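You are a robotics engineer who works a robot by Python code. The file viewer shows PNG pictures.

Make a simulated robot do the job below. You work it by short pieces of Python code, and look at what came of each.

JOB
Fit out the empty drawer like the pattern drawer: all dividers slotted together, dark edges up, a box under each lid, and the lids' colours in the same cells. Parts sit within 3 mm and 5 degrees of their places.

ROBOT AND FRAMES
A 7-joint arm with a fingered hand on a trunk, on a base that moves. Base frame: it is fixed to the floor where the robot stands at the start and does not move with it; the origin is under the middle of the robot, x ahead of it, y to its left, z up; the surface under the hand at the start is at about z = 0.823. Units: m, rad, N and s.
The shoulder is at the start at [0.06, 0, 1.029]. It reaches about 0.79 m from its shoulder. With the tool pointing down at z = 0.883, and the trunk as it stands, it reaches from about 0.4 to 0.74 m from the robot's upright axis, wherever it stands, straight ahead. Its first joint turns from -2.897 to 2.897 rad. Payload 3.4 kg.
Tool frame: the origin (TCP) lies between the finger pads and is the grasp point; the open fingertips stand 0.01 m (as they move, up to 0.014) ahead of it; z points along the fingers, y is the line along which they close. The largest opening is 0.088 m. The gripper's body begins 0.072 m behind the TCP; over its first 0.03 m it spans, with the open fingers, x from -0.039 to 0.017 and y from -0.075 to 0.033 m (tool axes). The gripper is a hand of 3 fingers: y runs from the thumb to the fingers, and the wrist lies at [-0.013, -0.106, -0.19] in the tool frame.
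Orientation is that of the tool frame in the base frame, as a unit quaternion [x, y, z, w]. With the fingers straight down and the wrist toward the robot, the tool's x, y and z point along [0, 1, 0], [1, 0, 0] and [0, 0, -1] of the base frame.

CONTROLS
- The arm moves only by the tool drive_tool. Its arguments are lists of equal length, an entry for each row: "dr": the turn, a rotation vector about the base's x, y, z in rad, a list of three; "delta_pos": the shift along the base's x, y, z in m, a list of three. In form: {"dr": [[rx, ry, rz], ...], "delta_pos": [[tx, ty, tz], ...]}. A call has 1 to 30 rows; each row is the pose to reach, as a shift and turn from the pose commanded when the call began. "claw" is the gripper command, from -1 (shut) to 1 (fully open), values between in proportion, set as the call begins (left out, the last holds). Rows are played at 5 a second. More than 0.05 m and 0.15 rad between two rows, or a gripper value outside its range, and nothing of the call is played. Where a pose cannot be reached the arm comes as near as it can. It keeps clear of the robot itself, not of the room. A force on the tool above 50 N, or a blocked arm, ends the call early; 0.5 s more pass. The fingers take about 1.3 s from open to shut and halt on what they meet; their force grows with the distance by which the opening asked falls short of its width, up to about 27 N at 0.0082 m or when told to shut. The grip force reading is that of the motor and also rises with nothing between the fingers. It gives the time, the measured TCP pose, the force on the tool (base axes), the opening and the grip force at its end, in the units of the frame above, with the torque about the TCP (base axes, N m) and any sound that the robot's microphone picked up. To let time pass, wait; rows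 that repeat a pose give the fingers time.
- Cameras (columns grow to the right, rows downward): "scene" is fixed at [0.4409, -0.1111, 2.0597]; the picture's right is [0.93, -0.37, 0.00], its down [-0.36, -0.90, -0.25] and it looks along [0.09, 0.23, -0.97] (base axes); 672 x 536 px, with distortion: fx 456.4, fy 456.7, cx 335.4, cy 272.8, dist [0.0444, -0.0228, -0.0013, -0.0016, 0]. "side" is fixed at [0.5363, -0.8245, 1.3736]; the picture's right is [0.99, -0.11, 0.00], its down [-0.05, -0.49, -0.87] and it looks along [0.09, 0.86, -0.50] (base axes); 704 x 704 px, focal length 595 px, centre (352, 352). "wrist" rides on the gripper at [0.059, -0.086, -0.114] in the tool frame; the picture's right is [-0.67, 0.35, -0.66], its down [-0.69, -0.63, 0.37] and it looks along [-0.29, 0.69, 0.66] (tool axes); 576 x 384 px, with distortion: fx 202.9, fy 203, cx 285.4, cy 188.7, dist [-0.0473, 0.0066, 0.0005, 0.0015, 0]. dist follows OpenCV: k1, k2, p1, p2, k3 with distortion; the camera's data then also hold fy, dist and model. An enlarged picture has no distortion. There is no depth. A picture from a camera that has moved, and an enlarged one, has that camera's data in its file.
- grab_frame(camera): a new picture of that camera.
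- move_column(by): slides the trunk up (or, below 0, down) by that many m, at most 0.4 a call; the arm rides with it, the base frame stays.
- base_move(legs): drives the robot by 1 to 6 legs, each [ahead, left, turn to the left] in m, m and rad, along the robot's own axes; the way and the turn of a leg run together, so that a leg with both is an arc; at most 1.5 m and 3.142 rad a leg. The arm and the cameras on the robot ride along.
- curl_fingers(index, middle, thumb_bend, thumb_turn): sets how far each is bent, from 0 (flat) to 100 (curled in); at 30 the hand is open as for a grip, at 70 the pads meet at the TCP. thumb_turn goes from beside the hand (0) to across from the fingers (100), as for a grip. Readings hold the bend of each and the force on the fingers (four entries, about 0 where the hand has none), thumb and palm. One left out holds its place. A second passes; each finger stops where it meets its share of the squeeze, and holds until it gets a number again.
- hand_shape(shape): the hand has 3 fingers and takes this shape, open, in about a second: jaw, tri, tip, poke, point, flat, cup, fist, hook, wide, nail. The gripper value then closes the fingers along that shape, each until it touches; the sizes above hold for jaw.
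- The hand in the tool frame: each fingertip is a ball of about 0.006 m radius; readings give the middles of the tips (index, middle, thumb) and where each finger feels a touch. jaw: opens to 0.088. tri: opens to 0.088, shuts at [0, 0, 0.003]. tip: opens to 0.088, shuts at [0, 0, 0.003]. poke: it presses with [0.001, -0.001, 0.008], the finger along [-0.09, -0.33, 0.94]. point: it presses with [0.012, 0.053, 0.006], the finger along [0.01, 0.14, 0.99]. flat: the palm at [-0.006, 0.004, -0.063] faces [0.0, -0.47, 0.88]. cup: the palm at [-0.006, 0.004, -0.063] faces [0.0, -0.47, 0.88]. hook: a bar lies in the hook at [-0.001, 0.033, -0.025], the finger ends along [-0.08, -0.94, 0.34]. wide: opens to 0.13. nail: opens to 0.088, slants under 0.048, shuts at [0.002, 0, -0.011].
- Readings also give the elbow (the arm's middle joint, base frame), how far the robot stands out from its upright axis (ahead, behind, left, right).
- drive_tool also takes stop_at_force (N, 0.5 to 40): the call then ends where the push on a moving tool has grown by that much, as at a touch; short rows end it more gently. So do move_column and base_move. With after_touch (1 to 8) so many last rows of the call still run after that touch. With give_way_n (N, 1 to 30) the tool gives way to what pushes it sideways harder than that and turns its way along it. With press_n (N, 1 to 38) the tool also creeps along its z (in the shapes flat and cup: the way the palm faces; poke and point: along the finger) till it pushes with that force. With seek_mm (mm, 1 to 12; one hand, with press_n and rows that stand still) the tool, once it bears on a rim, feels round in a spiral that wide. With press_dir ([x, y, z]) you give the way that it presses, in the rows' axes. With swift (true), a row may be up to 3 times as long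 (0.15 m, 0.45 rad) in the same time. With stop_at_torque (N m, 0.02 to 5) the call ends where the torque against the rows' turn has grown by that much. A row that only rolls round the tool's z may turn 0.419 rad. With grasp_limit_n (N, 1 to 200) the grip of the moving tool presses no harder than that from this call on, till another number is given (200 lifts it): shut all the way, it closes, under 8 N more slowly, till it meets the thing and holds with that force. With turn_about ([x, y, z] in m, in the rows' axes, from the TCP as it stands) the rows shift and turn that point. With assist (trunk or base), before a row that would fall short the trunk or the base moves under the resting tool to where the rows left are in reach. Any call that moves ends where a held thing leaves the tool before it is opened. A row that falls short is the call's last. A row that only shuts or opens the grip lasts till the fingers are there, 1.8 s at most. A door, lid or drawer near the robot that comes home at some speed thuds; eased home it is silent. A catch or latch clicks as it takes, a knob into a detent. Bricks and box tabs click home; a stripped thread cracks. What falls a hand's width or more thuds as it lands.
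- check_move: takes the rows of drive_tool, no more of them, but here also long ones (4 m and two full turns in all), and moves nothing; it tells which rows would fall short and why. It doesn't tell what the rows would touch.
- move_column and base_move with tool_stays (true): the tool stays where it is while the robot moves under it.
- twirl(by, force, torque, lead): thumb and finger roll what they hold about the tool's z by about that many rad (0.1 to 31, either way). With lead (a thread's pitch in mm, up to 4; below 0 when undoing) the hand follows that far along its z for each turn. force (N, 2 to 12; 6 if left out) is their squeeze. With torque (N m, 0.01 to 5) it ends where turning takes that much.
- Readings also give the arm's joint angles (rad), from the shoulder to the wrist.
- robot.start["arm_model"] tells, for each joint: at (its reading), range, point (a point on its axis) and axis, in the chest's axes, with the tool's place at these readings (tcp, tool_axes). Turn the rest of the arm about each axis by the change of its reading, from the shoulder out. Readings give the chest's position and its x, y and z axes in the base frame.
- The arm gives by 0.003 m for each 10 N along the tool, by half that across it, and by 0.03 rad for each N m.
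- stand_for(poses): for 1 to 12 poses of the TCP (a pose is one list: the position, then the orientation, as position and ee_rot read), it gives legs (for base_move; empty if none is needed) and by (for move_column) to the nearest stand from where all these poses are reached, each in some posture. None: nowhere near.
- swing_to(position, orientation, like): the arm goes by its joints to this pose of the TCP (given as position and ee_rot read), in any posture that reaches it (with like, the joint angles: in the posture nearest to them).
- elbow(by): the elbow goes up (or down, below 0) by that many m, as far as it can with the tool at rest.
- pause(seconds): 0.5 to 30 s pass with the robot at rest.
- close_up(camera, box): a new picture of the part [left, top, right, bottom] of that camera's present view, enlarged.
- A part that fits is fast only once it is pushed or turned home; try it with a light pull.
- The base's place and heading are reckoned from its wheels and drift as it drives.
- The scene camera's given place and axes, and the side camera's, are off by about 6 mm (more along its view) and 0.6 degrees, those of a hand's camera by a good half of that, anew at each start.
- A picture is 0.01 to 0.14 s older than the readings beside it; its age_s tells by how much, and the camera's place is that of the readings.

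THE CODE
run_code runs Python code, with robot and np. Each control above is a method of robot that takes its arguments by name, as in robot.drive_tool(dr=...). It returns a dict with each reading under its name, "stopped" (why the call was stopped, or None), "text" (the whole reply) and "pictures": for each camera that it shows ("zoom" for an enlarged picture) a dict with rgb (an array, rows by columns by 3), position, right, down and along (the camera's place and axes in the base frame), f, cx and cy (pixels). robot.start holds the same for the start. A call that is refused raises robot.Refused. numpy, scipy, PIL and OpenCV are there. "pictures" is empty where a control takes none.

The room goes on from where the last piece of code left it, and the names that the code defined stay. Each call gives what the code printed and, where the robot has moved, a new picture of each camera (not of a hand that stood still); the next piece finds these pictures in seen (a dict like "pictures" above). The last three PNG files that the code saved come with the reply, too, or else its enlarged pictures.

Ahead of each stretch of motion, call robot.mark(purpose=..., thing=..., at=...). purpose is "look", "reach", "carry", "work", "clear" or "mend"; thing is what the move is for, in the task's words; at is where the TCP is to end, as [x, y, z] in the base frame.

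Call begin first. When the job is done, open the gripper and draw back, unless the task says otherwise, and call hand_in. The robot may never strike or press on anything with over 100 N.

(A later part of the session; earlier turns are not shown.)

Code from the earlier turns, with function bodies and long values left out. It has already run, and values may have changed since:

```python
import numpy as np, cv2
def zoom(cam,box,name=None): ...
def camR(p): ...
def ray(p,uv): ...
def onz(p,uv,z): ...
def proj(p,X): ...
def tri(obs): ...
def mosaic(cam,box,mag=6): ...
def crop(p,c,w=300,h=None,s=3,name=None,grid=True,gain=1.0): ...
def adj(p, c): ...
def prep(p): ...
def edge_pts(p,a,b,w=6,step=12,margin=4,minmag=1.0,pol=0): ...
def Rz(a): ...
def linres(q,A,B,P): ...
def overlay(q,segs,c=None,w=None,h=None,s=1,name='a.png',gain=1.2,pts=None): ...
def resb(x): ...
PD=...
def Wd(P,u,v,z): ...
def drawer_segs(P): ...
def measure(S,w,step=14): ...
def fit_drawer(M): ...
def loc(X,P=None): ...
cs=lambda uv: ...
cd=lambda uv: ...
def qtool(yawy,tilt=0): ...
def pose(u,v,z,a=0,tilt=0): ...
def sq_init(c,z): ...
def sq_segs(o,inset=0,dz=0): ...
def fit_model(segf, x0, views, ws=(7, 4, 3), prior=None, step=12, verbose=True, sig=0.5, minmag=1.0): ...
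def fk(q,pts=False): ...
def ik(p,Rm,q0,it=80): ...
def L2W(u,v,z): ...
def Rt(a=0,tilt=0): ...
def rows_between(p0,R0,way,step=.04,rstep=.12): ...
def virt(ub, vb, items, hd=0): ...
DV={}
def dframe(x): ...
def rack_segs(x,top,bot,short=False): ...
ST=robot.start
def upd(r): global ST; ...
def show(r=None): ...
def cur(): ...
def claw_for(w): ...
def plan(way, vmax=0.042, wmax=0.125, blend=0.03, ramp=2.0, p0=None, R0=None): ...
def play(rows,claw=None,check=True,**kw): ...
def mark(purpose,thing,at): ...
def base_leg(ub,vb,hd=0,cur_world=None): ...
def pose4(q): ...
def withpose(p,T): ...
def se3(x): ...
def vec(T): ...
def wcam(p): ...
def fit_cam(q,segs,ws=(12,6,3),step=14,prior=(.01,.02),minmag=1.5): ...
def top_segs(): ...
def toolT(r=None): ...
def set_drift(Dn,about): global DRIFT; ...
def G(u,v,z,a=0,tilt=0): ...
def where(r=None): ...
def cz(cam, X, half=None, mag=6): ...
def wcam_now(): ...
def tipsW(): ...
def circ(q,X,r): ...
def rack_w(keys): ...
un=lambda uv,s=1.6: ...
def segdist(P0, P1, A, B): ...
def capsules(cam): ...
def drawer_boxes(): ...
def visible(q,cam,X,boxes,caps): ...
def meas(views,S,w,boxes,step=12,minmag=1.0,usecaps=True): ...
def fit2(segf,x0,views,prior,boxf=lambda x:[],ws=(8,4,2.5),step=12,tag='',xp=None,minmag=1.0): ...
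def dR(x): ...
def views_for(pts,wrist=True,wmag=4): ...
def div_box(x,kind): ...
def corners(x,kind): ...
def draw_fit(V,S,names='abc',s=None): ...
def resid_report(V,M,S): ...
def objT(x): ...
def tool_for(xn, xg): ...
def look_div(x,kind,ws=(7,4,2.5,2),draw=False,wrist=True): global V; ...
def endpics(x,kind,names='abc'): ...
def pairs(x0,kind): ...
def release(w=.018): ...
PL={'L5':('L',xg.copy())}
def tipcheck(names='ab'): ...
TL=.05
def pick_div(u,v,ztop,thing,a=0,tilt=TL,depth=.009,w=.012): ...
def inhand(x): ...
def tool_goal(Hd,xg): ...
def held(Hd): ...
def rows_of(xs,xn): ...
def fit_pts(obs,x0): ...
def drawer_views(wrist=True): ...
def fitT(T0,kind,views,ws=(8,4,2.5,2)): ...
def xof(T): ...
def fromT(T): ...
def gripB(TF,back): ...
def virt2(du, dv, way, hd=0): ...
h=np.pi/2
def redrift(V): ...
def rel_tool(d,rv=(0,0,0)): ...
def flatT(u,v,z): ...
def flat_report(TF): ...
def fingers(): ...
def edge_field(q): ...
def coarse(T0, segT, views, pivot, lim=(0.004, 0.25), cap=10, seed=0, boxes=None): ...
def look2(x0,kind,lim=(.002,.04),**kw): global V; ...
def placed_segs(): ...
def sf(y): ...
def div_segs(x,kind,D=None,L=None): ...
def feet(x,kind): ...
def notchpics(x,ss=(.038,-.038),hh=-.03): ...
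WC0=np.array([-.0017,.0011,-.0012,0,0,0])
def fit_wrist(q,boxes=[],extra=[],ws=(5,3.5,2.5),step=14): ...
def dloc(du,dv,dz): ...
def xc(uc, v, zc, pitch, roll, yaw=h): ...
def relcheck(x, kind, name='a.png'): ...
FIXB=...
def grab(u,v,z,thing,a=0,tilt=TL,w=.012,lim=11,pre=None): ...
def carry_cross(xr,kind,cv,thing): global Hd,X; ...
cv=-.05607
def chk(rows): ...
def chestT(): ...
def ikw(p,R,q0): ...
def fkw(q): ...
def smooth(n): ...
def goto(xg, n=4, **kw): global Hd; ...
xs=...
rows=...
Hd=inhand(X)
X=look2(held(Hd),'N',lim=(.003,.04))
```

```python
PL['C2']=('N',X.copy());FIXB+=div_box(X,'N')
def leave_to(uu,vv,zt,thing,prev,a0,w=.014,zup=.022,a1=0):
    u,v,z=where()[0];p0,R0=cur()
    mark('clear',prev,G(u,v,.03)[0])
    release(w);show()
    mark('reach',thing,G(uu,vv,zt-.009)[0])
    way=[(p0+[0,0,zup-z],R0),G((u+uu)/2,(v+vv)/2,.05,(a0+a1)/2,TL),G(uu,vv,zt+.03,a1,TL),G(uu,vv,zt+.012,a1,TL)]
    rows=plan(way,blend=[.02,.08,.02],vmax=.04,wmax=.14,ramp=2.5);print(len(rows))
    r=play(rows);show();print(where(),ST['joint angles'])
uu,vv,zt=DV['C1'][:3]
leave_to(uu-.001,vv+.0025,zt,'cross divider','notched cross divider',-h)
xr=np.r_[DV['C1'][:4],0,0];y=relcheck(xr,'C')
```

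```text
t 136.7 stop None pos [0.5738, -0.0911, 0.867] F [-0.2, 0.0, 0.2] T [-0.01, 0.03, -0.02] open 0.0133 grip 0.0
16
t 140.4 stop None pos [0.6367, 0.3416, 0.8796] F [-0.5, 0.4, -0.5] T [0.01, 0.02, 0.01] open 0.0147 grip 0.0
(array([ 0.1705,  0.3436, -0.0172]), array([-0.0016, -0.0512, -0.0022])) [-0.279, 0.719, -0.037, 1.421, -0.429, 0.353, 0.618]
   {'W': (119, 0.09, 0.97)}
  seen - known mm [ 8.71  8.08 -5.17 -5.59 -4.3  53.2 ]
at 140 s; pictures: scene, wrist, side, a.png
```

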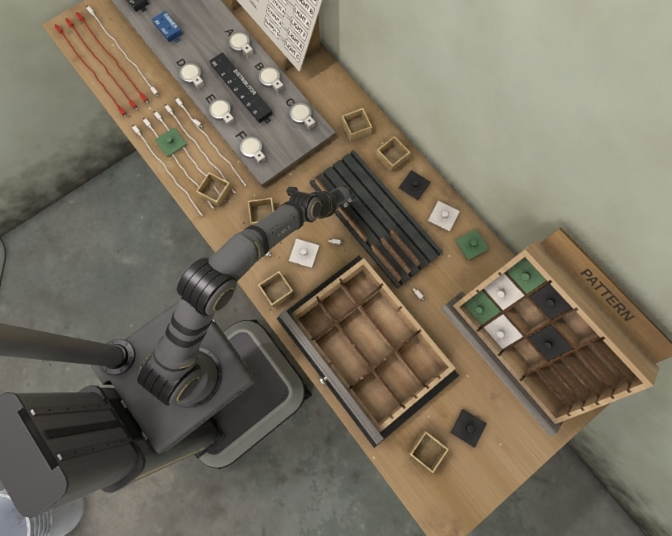

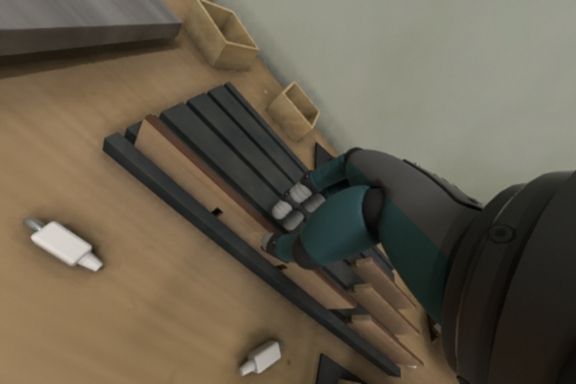

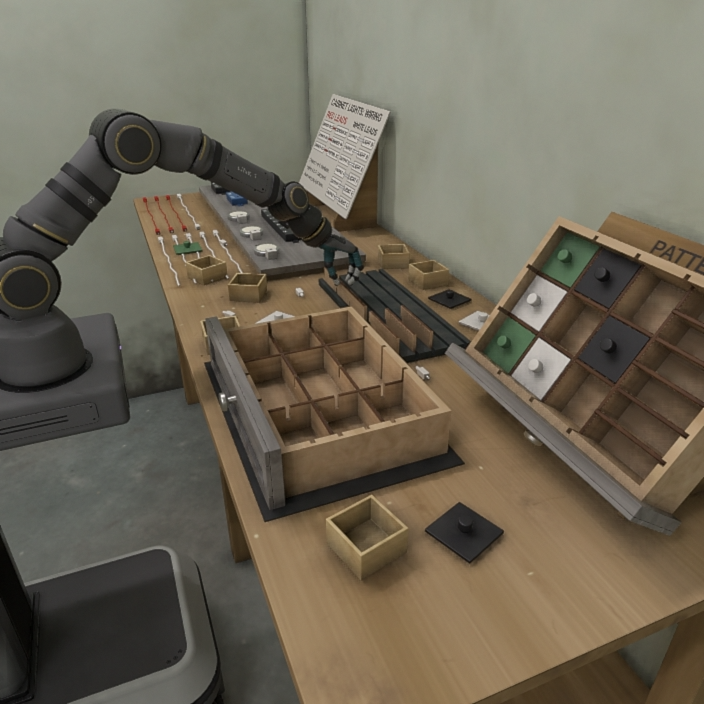

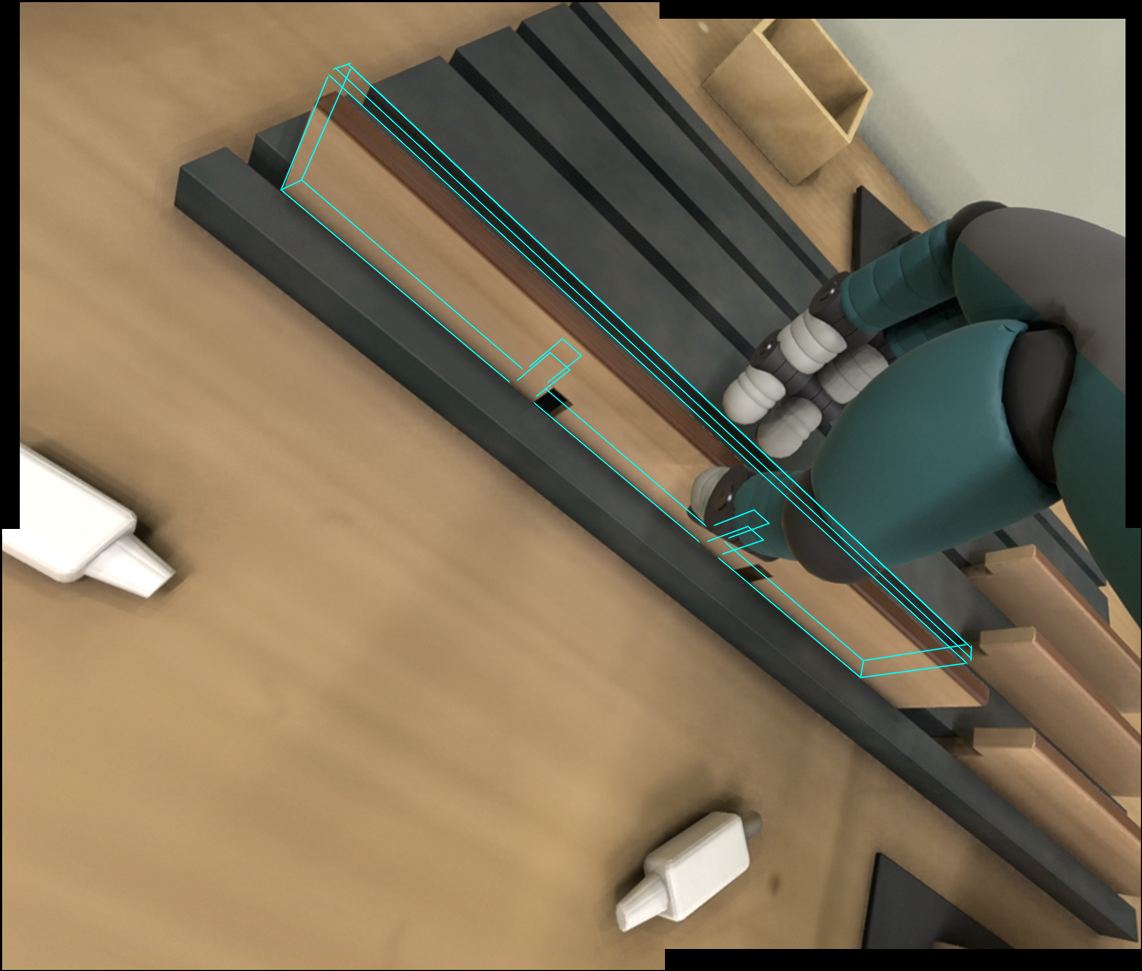

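```python
def upsegs(y,kind,hmin=-.026):
    out=[];Ti=np.linalg.inv(objT(y))
    for s in div_segs(y,kind):
        a,b=[(Ti@np.r_[p,1])[2] for p in s[:2]]
        if max(a,b)<hmin: continue
        P,Q=np.array(s[0]),np.array(s[1])
        if a<hmin: P=Q+(P-Q)*(b-hmin)/(b-a)
        if b<hmin: Q=P+(Q-P)*(a-hmin)/(a-b)
        out.append((P,Q)+tuple(s[2:]))
    return out
def relcheck(x,kind,name='a.png',lim=.003):
    q=wcam(mosaic('wrist',[60,80,400,380],mag=3));q=adj(q,WC0)
    T1=coarse(objT(x),lambda T:upsegs(xof(T),kind),{'W':q},L2W(*x[:3]),lim=(lim,.006),cap=6)
    y=fit2(lambda y:upsegs(y,kind),xof(T1),{'W':q},np.array([.002,.002,.0015,.003,.003,.002]),ws=(4,2.5,2),xp=x)
    overlay(q,[(s[0],s[1]) for s in upsegs(y,kind)],s=1.1,name=name,gain=1.3)
    print('  seen - known mm',np.round((y-x)*1000,2));return y
y=relcheck(xr,'C')
```

```text
{'W': (77, 0.1, 0.96)}
  seen - known mm [ -3.43   1.86   0.46  -1.15   1.01 -68.42]
at 140 s; pictures: a.png
```

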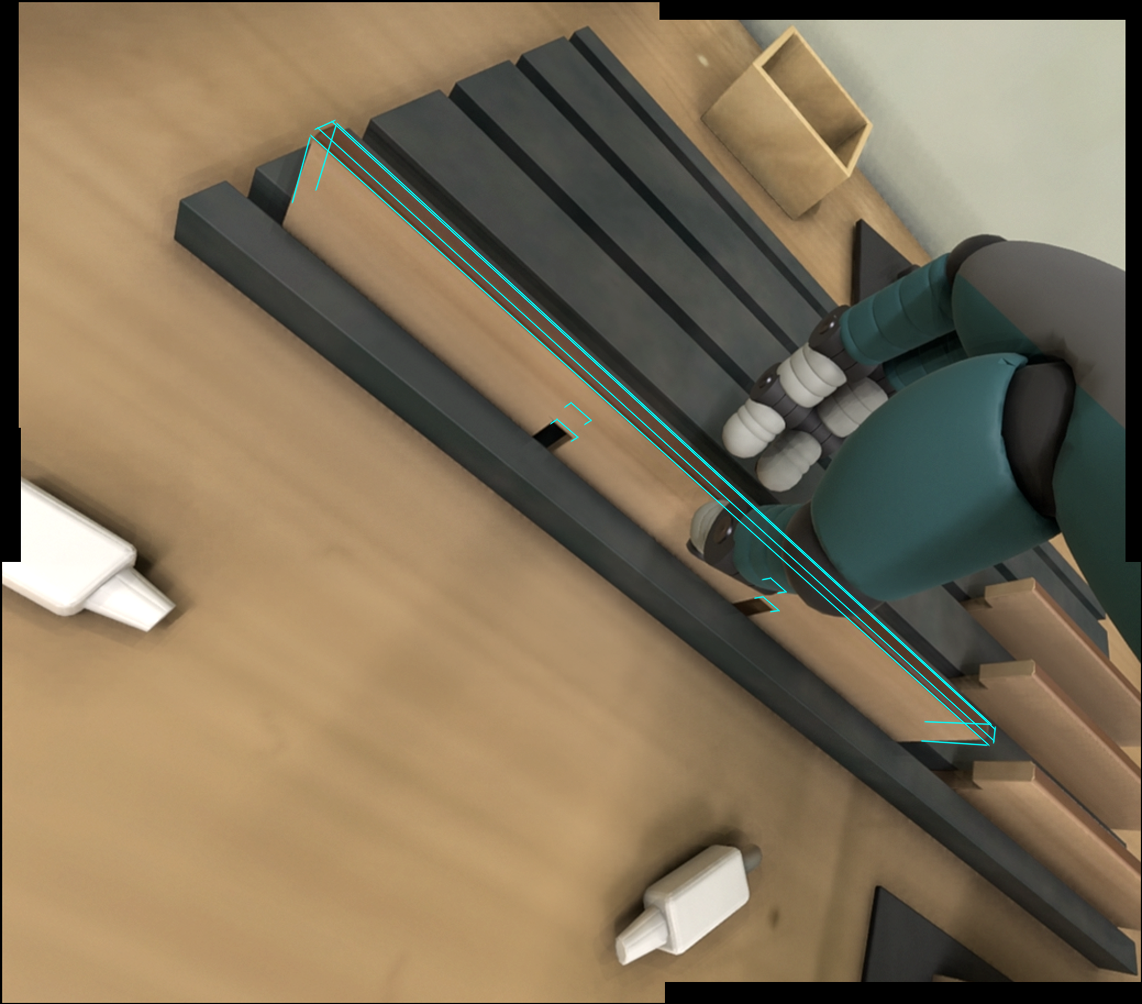

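```python
def relcheck(x,kind,name='a.png',lim=.004):
    q=wcam(mosaic('wrist',[60,80,400,380],mag=3));q=adj(q,WC0)
    T1=coarse(objT(x),lambda T:upsegs(xof(T),kind),{'W':q},L2W(*x[:3]),lim=(lim,.002),cap=6)
    full=lambda y:np.r_[y[:4],0,0]
    y=full(fit2(lambda y:upsegs(full(y),kind),xof(T1)[:4],{'W':q},np.array([.003,.003,.002,.005]),ws=(4,2.5,2),xp=x[:4]))
    overlay(q,[(s[0],s[1]) for s in upsegs(y,kind)],s=1.1,name=name,gain=1.3)
    print('  seen - known mm',np.round((y-x)*1000,2));return y
y=relcheck(xr,'C')
```

```text
{'W': (79, 0.37, 0.72)}
  seen - known mm [-2.05  2.06 -1.36 -1.94  0.    0.  ]
at 140 s; pictures: a.png
```

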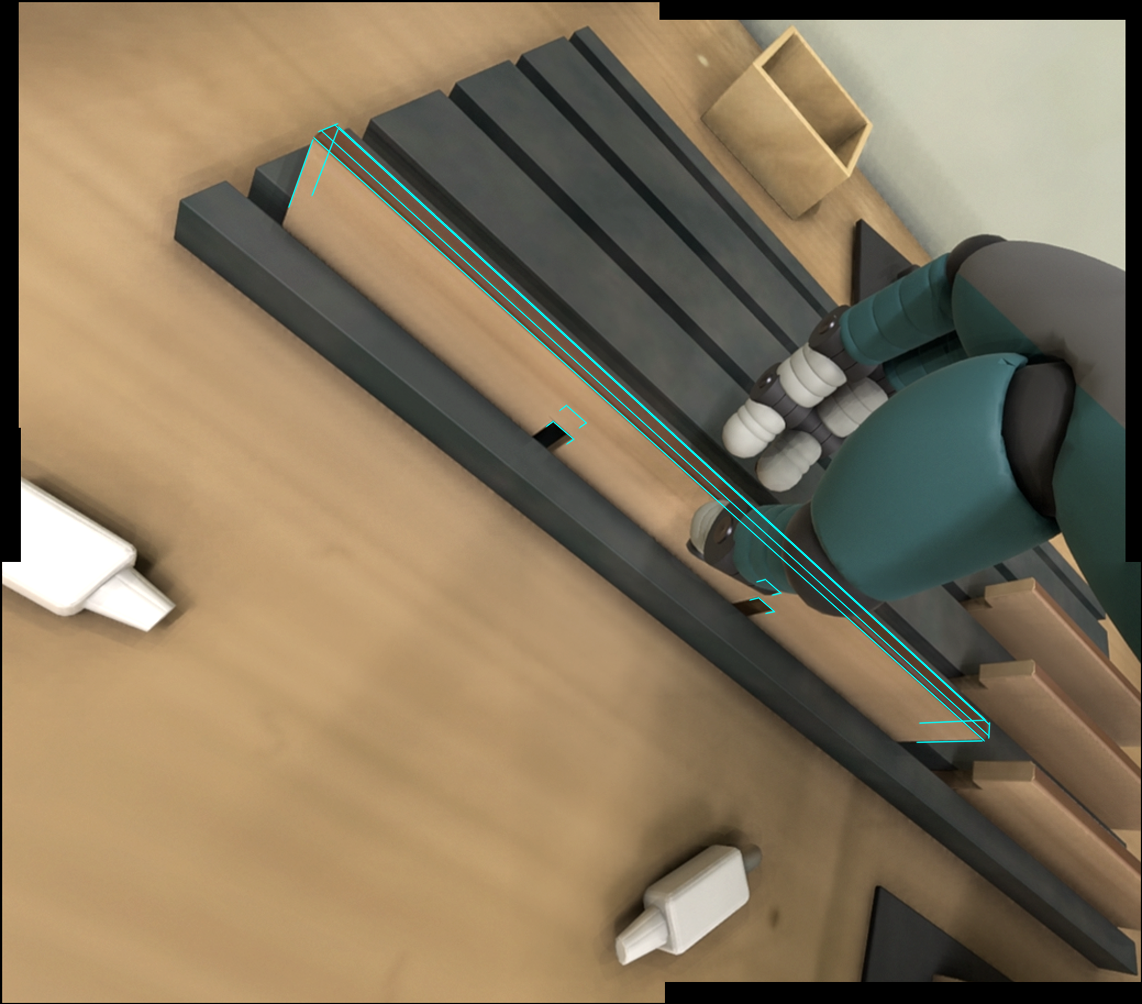

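```python
grab(y[0],y[1]+.001,y[2]-.009,'cross divider',w=None)
cv=.01989
def carry_cross(xr,kind,cv,thing):
    global Hd,X
    Hd=inhand(xr);assert ST['grasp_force']>8
    u,v,z=where()[0];p0,R0=cur()
    xg=np.array([0.001,cv,.0445+.009,-np.pi/2,0,0]);pg,Rg=tool_goal(Hd,xg)
    mark('carry',thing,pg-[0,0,.075])
    off=Rz(PD['yaw'])@[.012,.006,.022]
    rows=plan([(p0+[0,0,.085],R0),G(.6*u,(v+cv)/2,.072,-.8,TL),(pg+off,Rg),(pg,Rg)],blend=[.035,.08,.015],vmax=.035,wmax=.12,ramp=3);print(len(rows))
    r=play(rows);show();print(where());fingers()
carry_cross(y,'C',cv,'cross divider')
X=look2(held(Hd),'C',lim=(.004,.15));endpics(X,'C')
```

```text
t 141.6 stop None pos [0.6348, 0.3421, 0.8598] F [-0.4, -0.1, 0.2] T [0.0, 0.04, -0.02] open 0.0147 grip 0.1
(array([ 0.1689,  0.3446, -0.037 ]), array([-0.002 , -0.054 , -0.0022]))
t 143.0 stop None pos [0.6352, 0.3419, 0.8599] F [1.8, 0.0, -0.4] T [0.02, -0.03, 0.04] open 0.0027 grip 10.9
  tips [[0.0062, 0.0071, 0.0031], [-0.0085, 0.0066, 0.005], [-0.0001, -0.0065, 0.0021]] touch [[0.0057, 0.0032, 0.0029], [-0.009, 0.0032, 0.0037], [-0.0002, -0.0035, 0.0017]] forces [5.6, 4.5, 0.1, 0.1, 8.9, 0.0] bend [70.0, 69.0, 69.0, 100.0]
19
t 147.4 stop None pos [0.5642, -0.017, 0.9417] F [0.5, 0.6, -0.1] T [0.0, -0.01, 0.01] open 0.0031 grip 11.0
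(array([0.0007, 0.0195, 0.0449]), array([-0.0328, -0.0413, -1.5644]))
  tips [[0.0039, 0.0079, 0.0034], [-0.0091, 0.006, 0.0031], [-0.0001, -0.0065, 0.0021]] touch [[0.0036, 0.0027, 0.0033], [-0.0087, 0.0023, 0.0029], [0.0003, -0.0026, 0.0022]] forces [6.5, 3.3, 0.0, 0.1, 9.7, 0.0] bend [70.0, 70.0, 69.0, 100.0]
  wrist n 359 med 0.17 inl 0.99 corr [ 0.0526  0.0288 -0.5813 -1.2985 -1.8285 -1.0021]
   {'S': (89, 1.11, 0.37), 'D': (197, 0.61, 0.83), 'W': (182, 0.19, 0.98)}
  pose [   -2.29    20.31    55.23 -1647.69    14.08   -43.11] 
  feet [[112.44, 9.53, 12.09], [-116.06, 27.14, 8.86]]
at 147 s; pictures: scene, wrist, side, a.png
```

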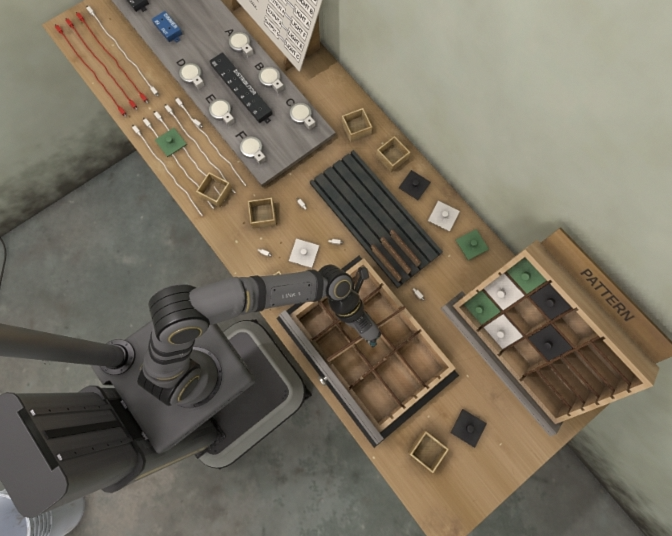

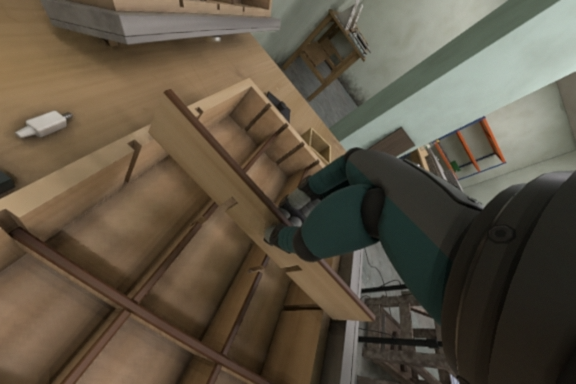

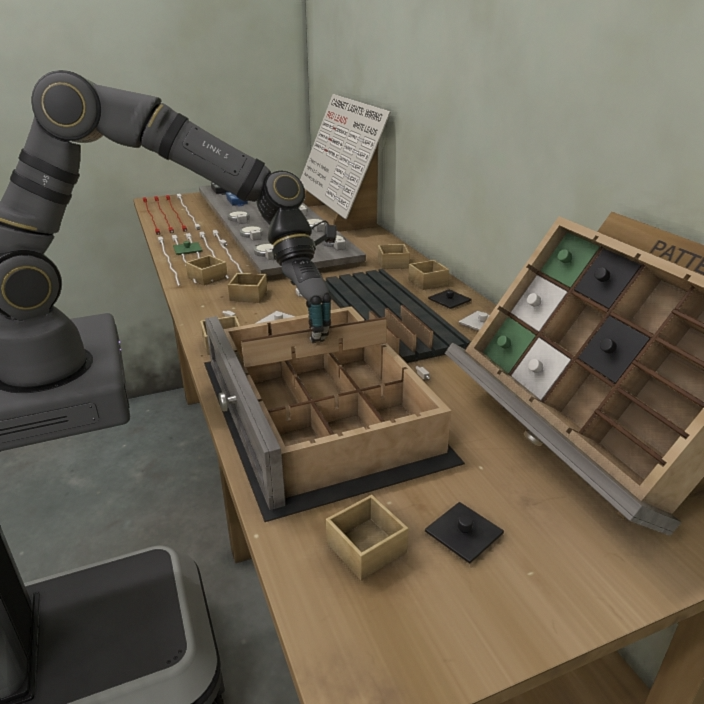

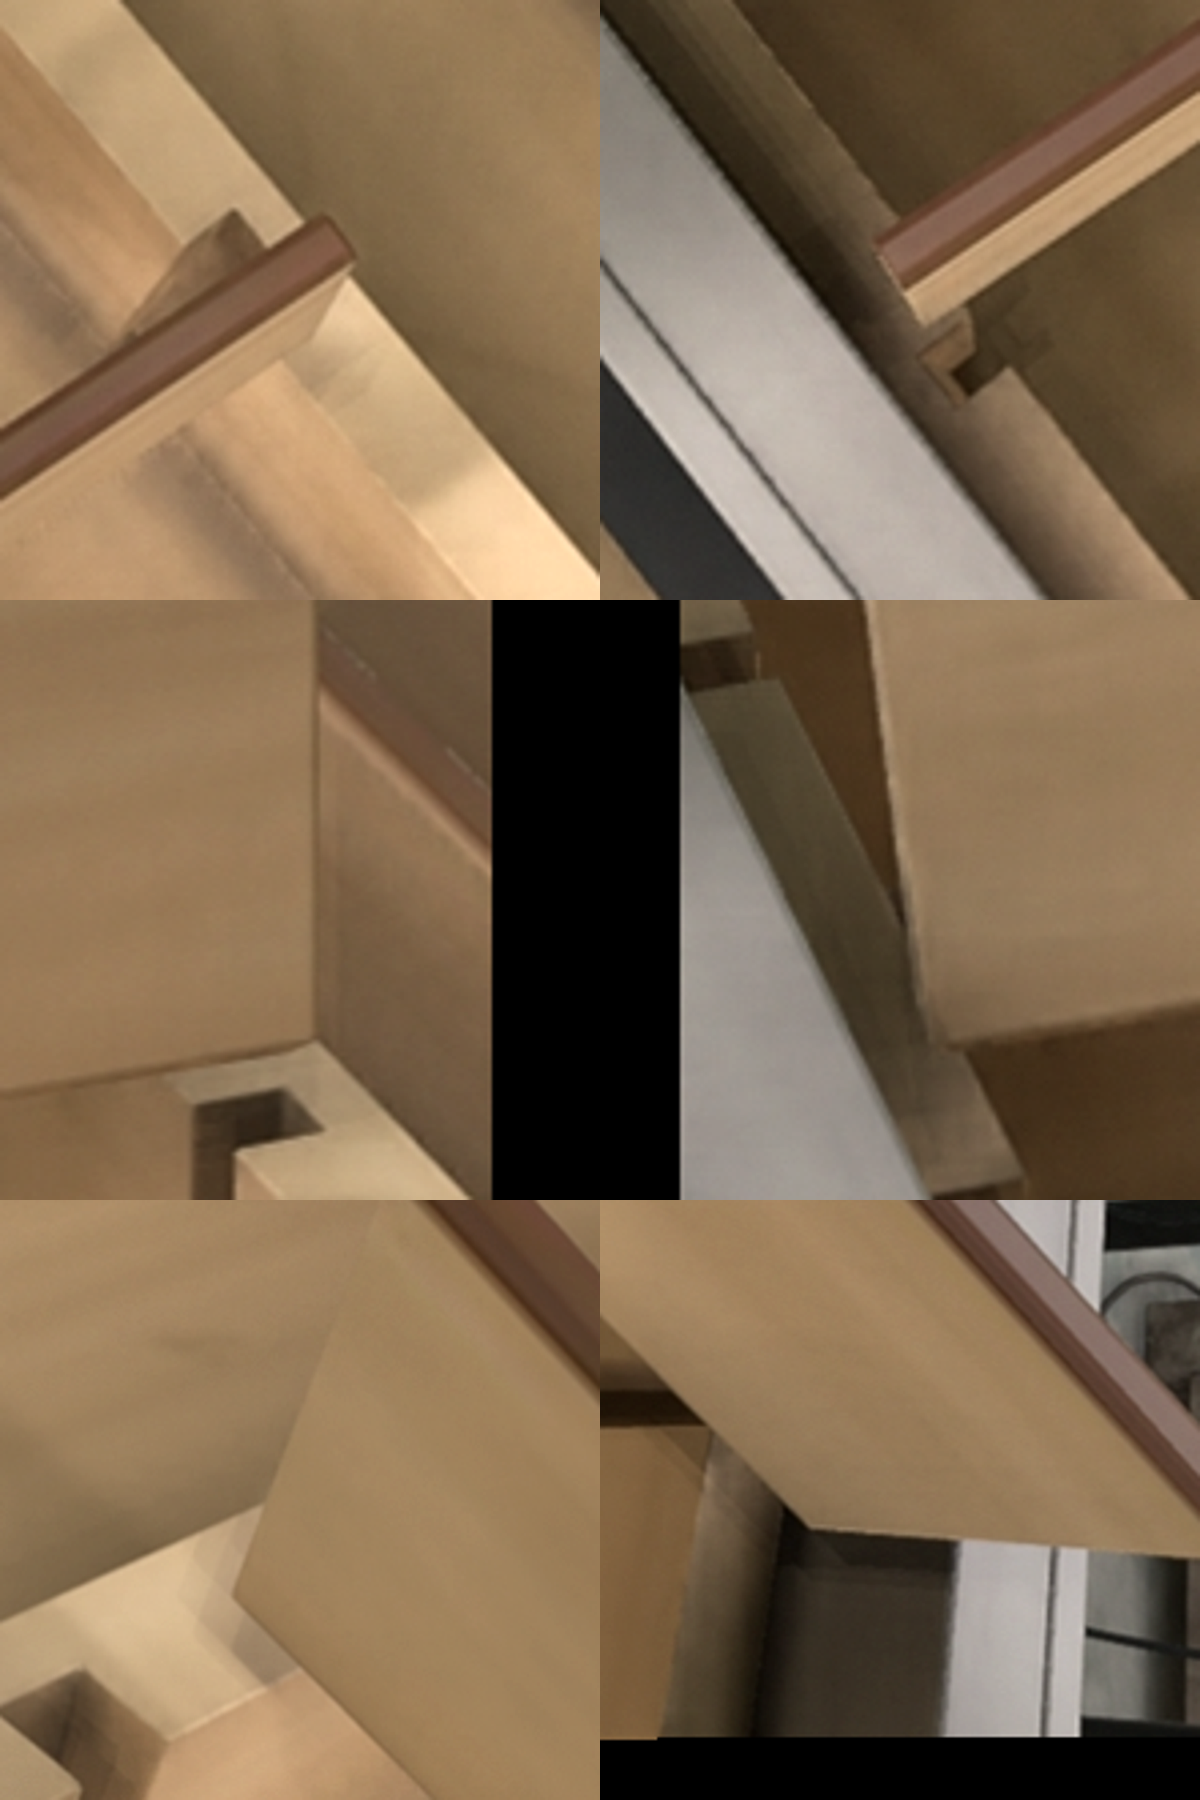

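```python
X=look2(X,'C')
goto([0,cv,.0480,-h,.008,0],n=4);fingers()
X=look2(held(Hd),'C',lim=(.003,.06));endpics(X,'C')
```

```text
wrist n 358 med 0.17 inl 0.99 corr [-0.4393  0.1204 -0.2677 -0.6614 -2.6673  0.2607]
   {'S': (88, 0.89, 0.65), 'D': (202, 0.63, 0.76), 'W': (181, 0.17, 0.99)}
  pose [   -2.25    20.41    55.2  -1647.47    14.09   -44.54] 
  feet [[112.48, 9.6, 12.06], [-116.02, 27.15, 8.84]]
t 148.5 stop None pos [0.5674, -0.0166, 0.9354] F [-0.5, -0.9, -0.2] T [-0.01, 0.0, 0.0] open 0.0044 grip 11.6
  tips [[0.0039, 0.0079, 0.0034], [-0.0084, 0.0076, 0.0024], [-0.0001, -0.0065, 0.0021]] touch [[0.0034, 0.0034, 0.003], [-0.0079, 0.0031, 0.0031], [-0.0003, -0.003, 0.0017]] forces [6.5, 3.3, 0.1, 0.1, 9.8, 0.0] bend [70.0, 70.0, 68.0, 100.0]
  wrist n 332 med 0.17 inl 0.99 corr [-0.3739 -0.1775  0.1654  1.2161 -1.7138  0.4258]
   {'S': (57, 0.41, 1.0), 'D': (189, 0.67, 0.72), 'W': (183, 0.28, 0.97)}
  pose [    0.43    19.06    49.01 -1546.84    17.19    46.57] 
  feet [[115.7, 23.91, 6.24], [-113.4, 18.42, 2.3]]
at 149 s; pictures: scene, wrist, side, a.png
```

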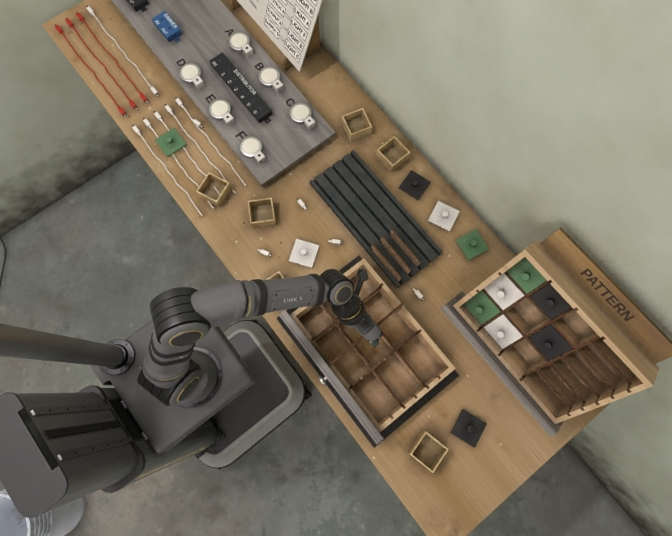

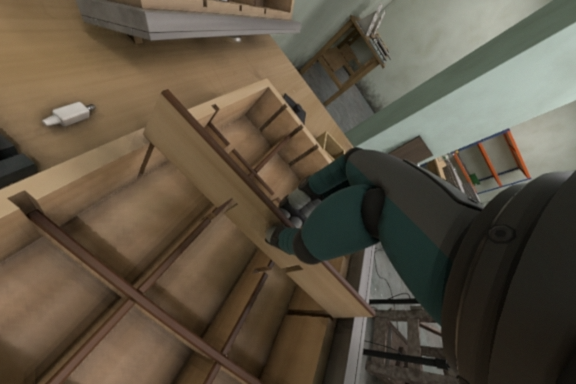

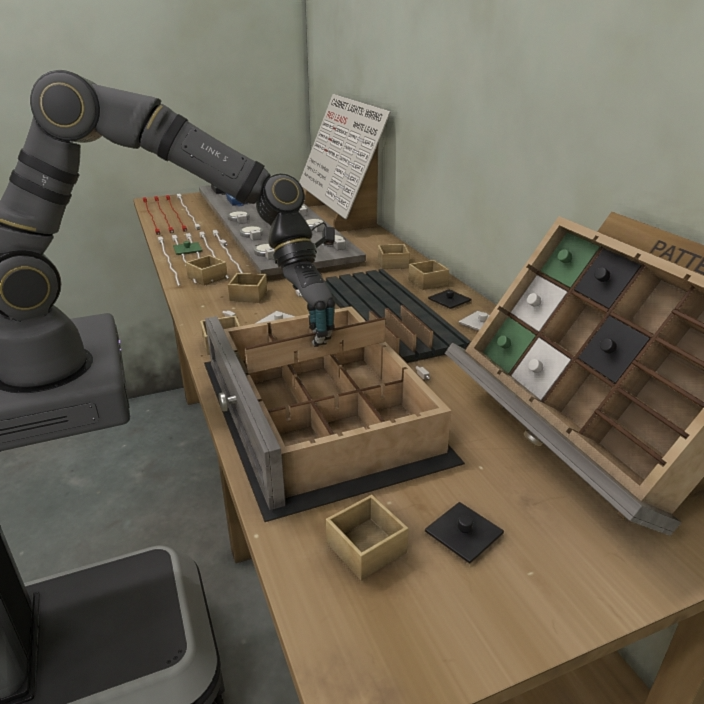

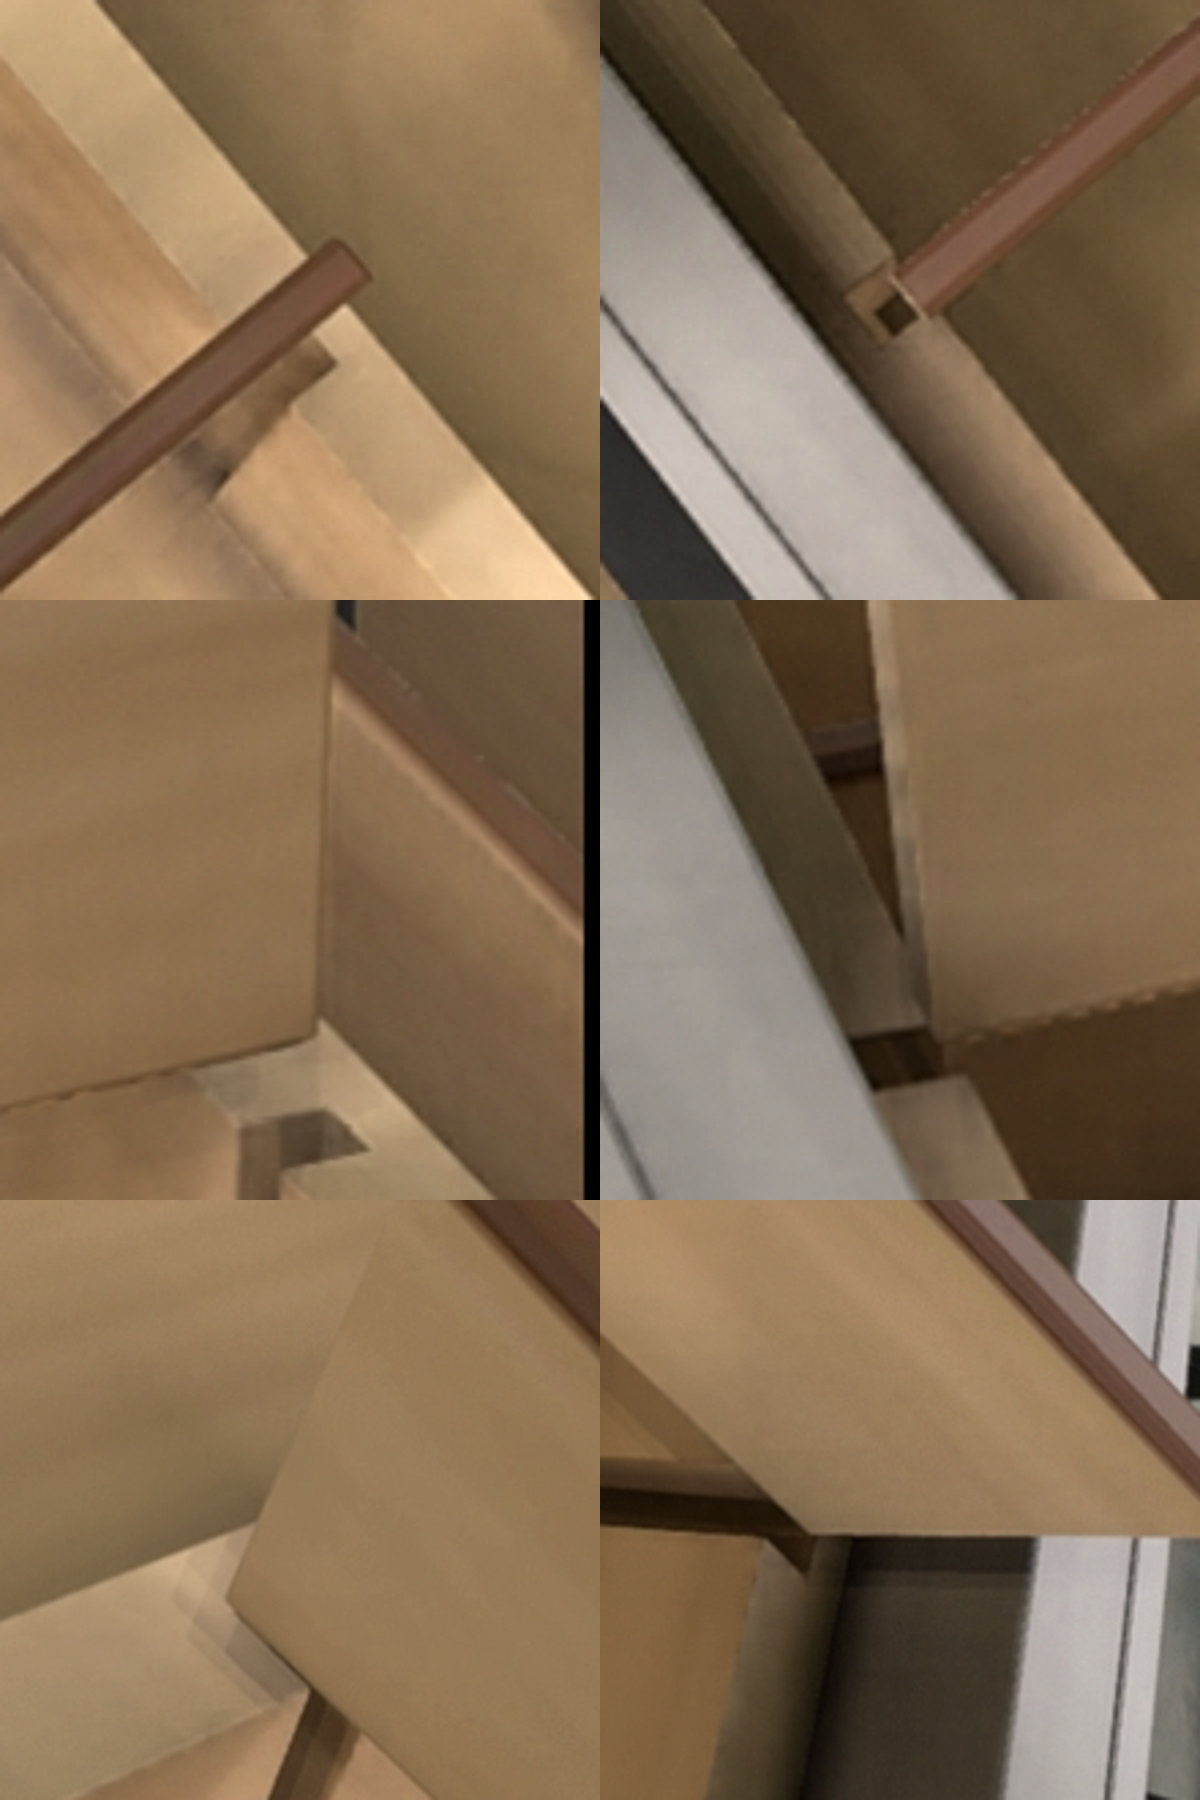

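```python
Hd=inhand(X);p=X[4]
def xf(uf,vf,ztop,yaw,pitch,roll,H=.0442):
    # pose by the middle of the lower edge (in u,v) and the height of the top
    x=np.array([0,0,ztop,yaw,pitch,roll]);c=dR(x)@[0,0,-H];x[:2]=np.array([uf,vf])-c[:2];return x
xs=[xf(.0005,cv+.0005,.0488,X[3]-.012,p,.035),xf(.0002,cv,.0484,-h,p,.025),xf(.0002,cv,.0476,-h,p,.022),xf(.0002,cv,.0462,-h,p,.022),xf(.0002,cv,.0448,-h,p,.022)]
r=play(rows_of(np.array(xs),X));show();fingers()
X=look2(held(Hd),'C',lim=(.003,.06));endpics(X,'C')
```

```text
t 150.1 stop None pos [0.567, -0.0167, 0.9302] F [-0.5, 0.9, -0.7] T [-0.02, -0.02, -0.02] open 0.0044 grip 10.9
  tips [[0.0039, 0.0079, 0.0034], [-0.0084, 0.0076, 0.0024], [-0.0001, -0.0065, 0.0021]] touch [[0.0034, 0.0023, 0.0026], [-0.0082, 0.0028, 0.0031], [-0.0003, -0.0033, 0.0019]] forces [6.4, 3.3, 0.1, 0.1, 9.6, 0.0] bend [70.0, 70.0, 68.0, 100.0]
  wrist n 384 med 0.15 inl 0.98 corr [-0.8877 -0.2656  1.5386  4.6558 -0.0217  2.2059]
   {'S': (50, 0.63, 0.8), 'D': (200, 0.42, 0.84), 'W': (163, 0.38, 0.91)}
  pose [   -0.71    18.46    44.79 -1562.53    13.49    36.41] 
  feet [[114.47, 21.04, 1.57], [-114.7, 19.15, -1.53]]
at 150 s; pictures: scene, wrist, side, a.png
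```

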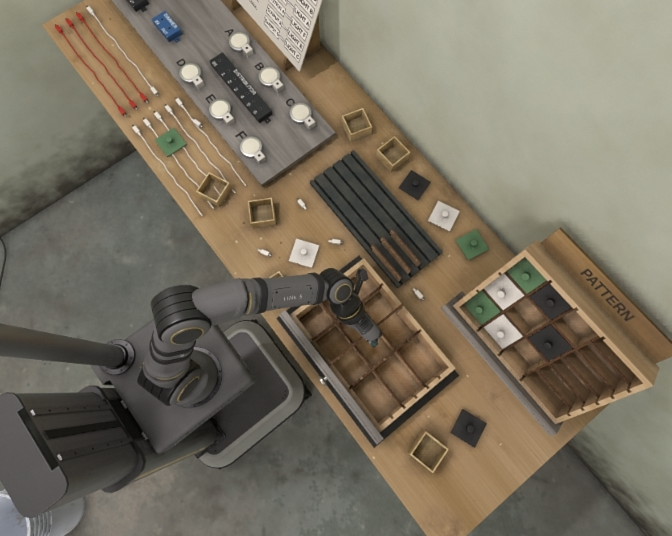

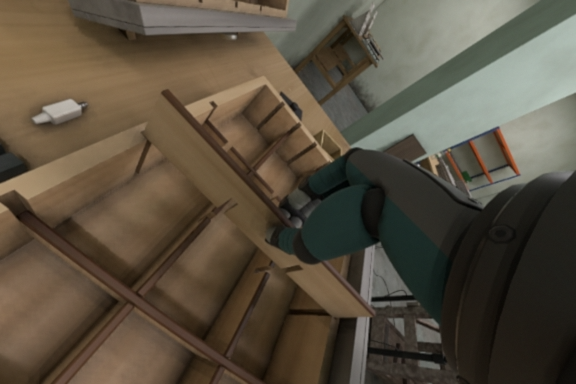

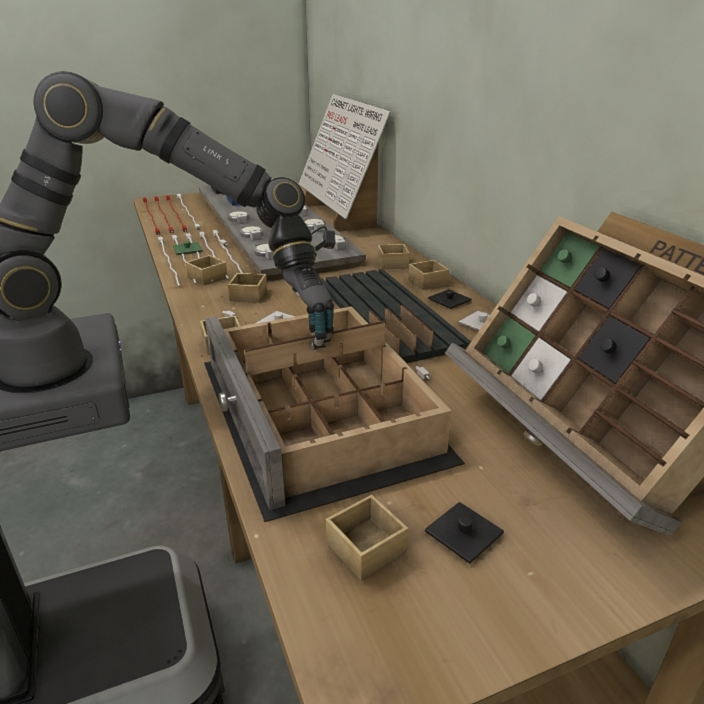

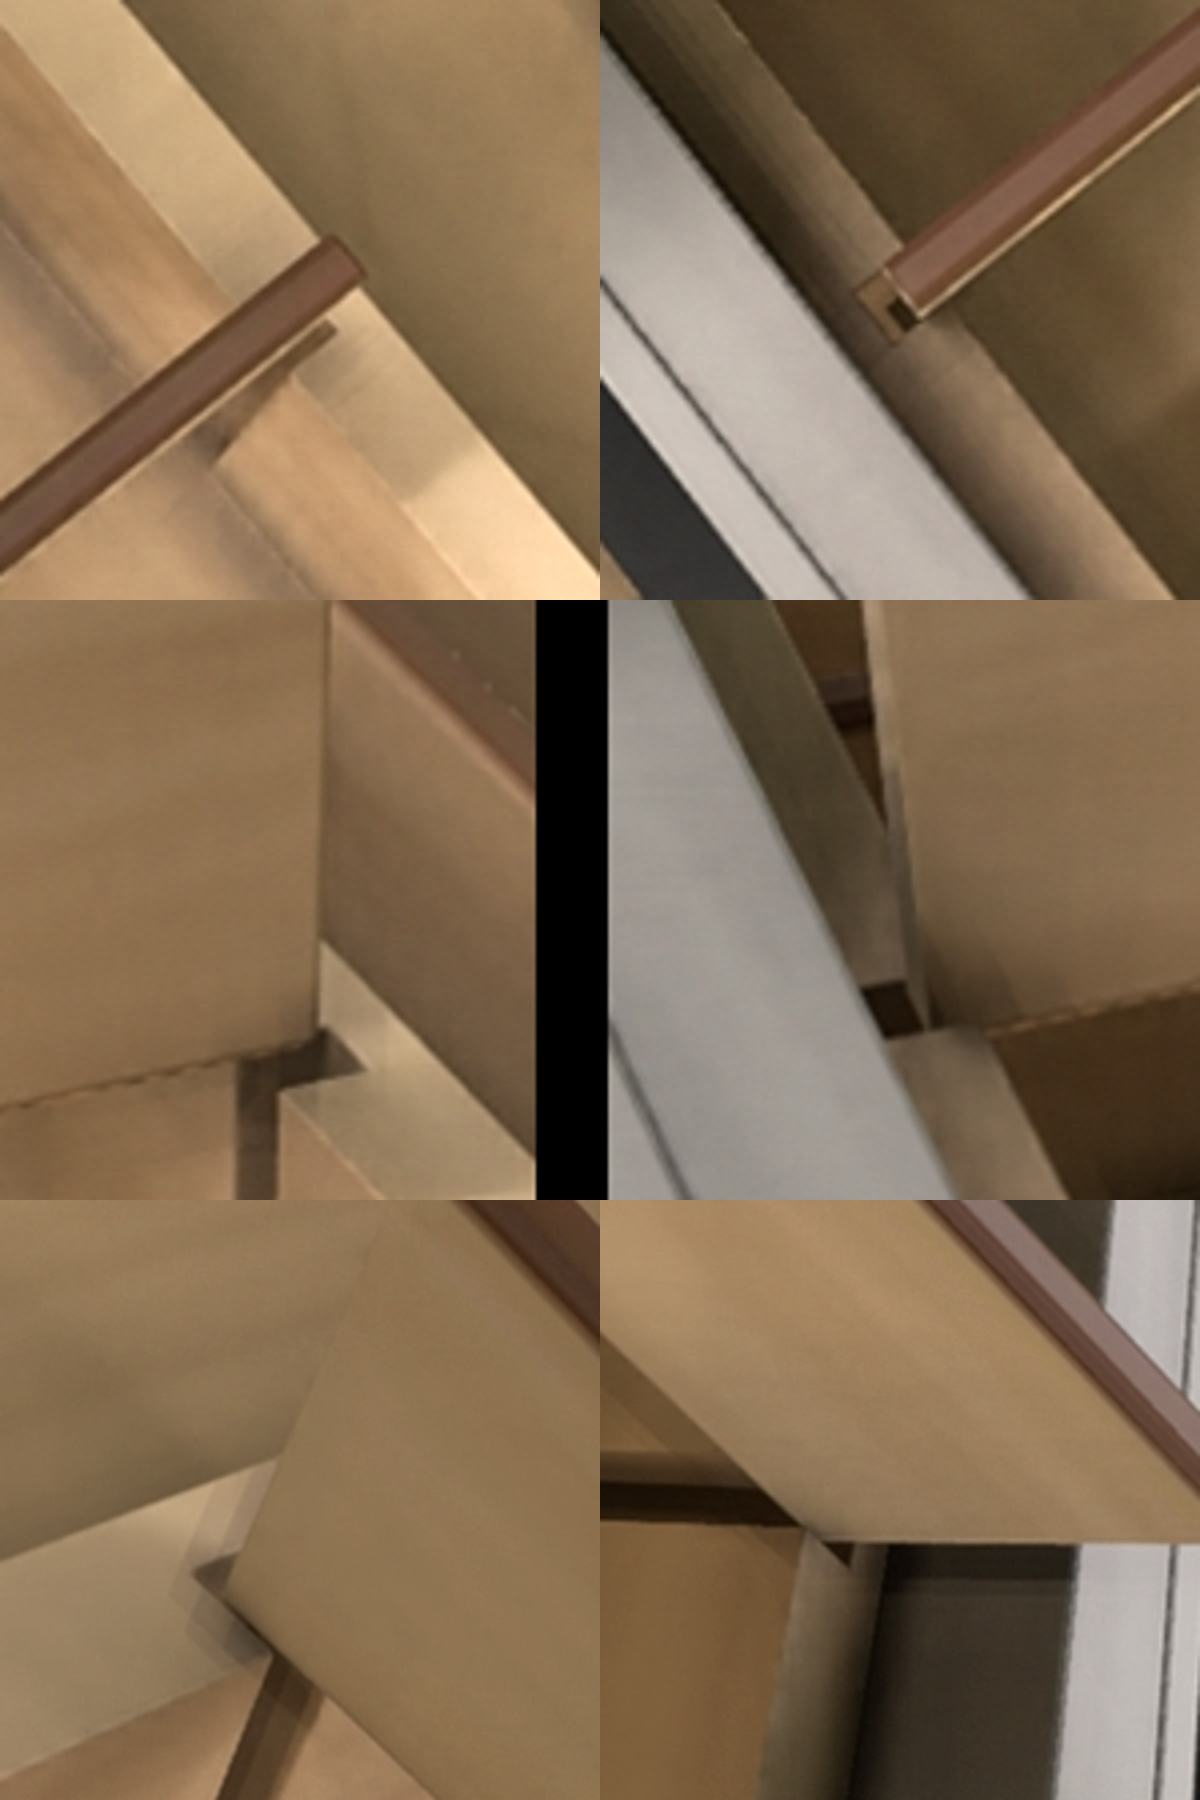

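```python
Hd=inhand(X);p=X[4]
xs=[xf(0,cv,.0445,-h-.002,p,.03),xf(0,cv,.043,-h-.002,p,.024),xf(0,cv,.040,-h-.001,.009,.016),xf(0,cv,.036,-h,.004,.008)]
r=play(rows_of(np.array(xs),X));show();fingers()
X=look2(held(Hd),'C',lim=(.003,.06))
if abs(X[4])<.03 and feet(X,'C')[:,2].max()<-4:
    goto([0,cv,.0042,X[3],0,0],n=6);fingers()
    X=look2(held(Hd),'C')
notchpics(X)
```

```text
t 151.3 stop None pos [0.5665, -0.0152, 0.9208] F [0.3, -0.6, -0.4] T [0.02, -0.05, -0.02] open 0.0036 grip 10.8
  tips [[0.0056, 0.0075, 0.0037], [-0.0084, 0.0076, 0.0024], [-0.0001, -0.0065, 0.0021]] touch [[0.0055, 0.0032, 0.0029], [-0.0089, 0.002, 0.0022], [0.0, -0.0029, 0.0028]] forces [6.4, 2.8, 0.0, 0.0, 8.9, 0.0] bend [70.0, 69.0, 68.0, 100.0]
  wrist n 171 med 0.18 inl 0.99 corr [ 0.0333 -0.0297 -0.0879 -0.2708  0.0838 -0.0992]
   {'S': (50, 0.8, 0.68), 'D': (181, 0.43, 0.77), 'W': (99, 0.68, 0.69)}
  pose [    0.19    20.11    35.11 -1562.34    83.01     7.17] 
  feet [[118.1, 21.43, -0.03], [-110.3, 19.5, -19.03]]
at 151 s; pictures: scene, wrist, side, a.png
```

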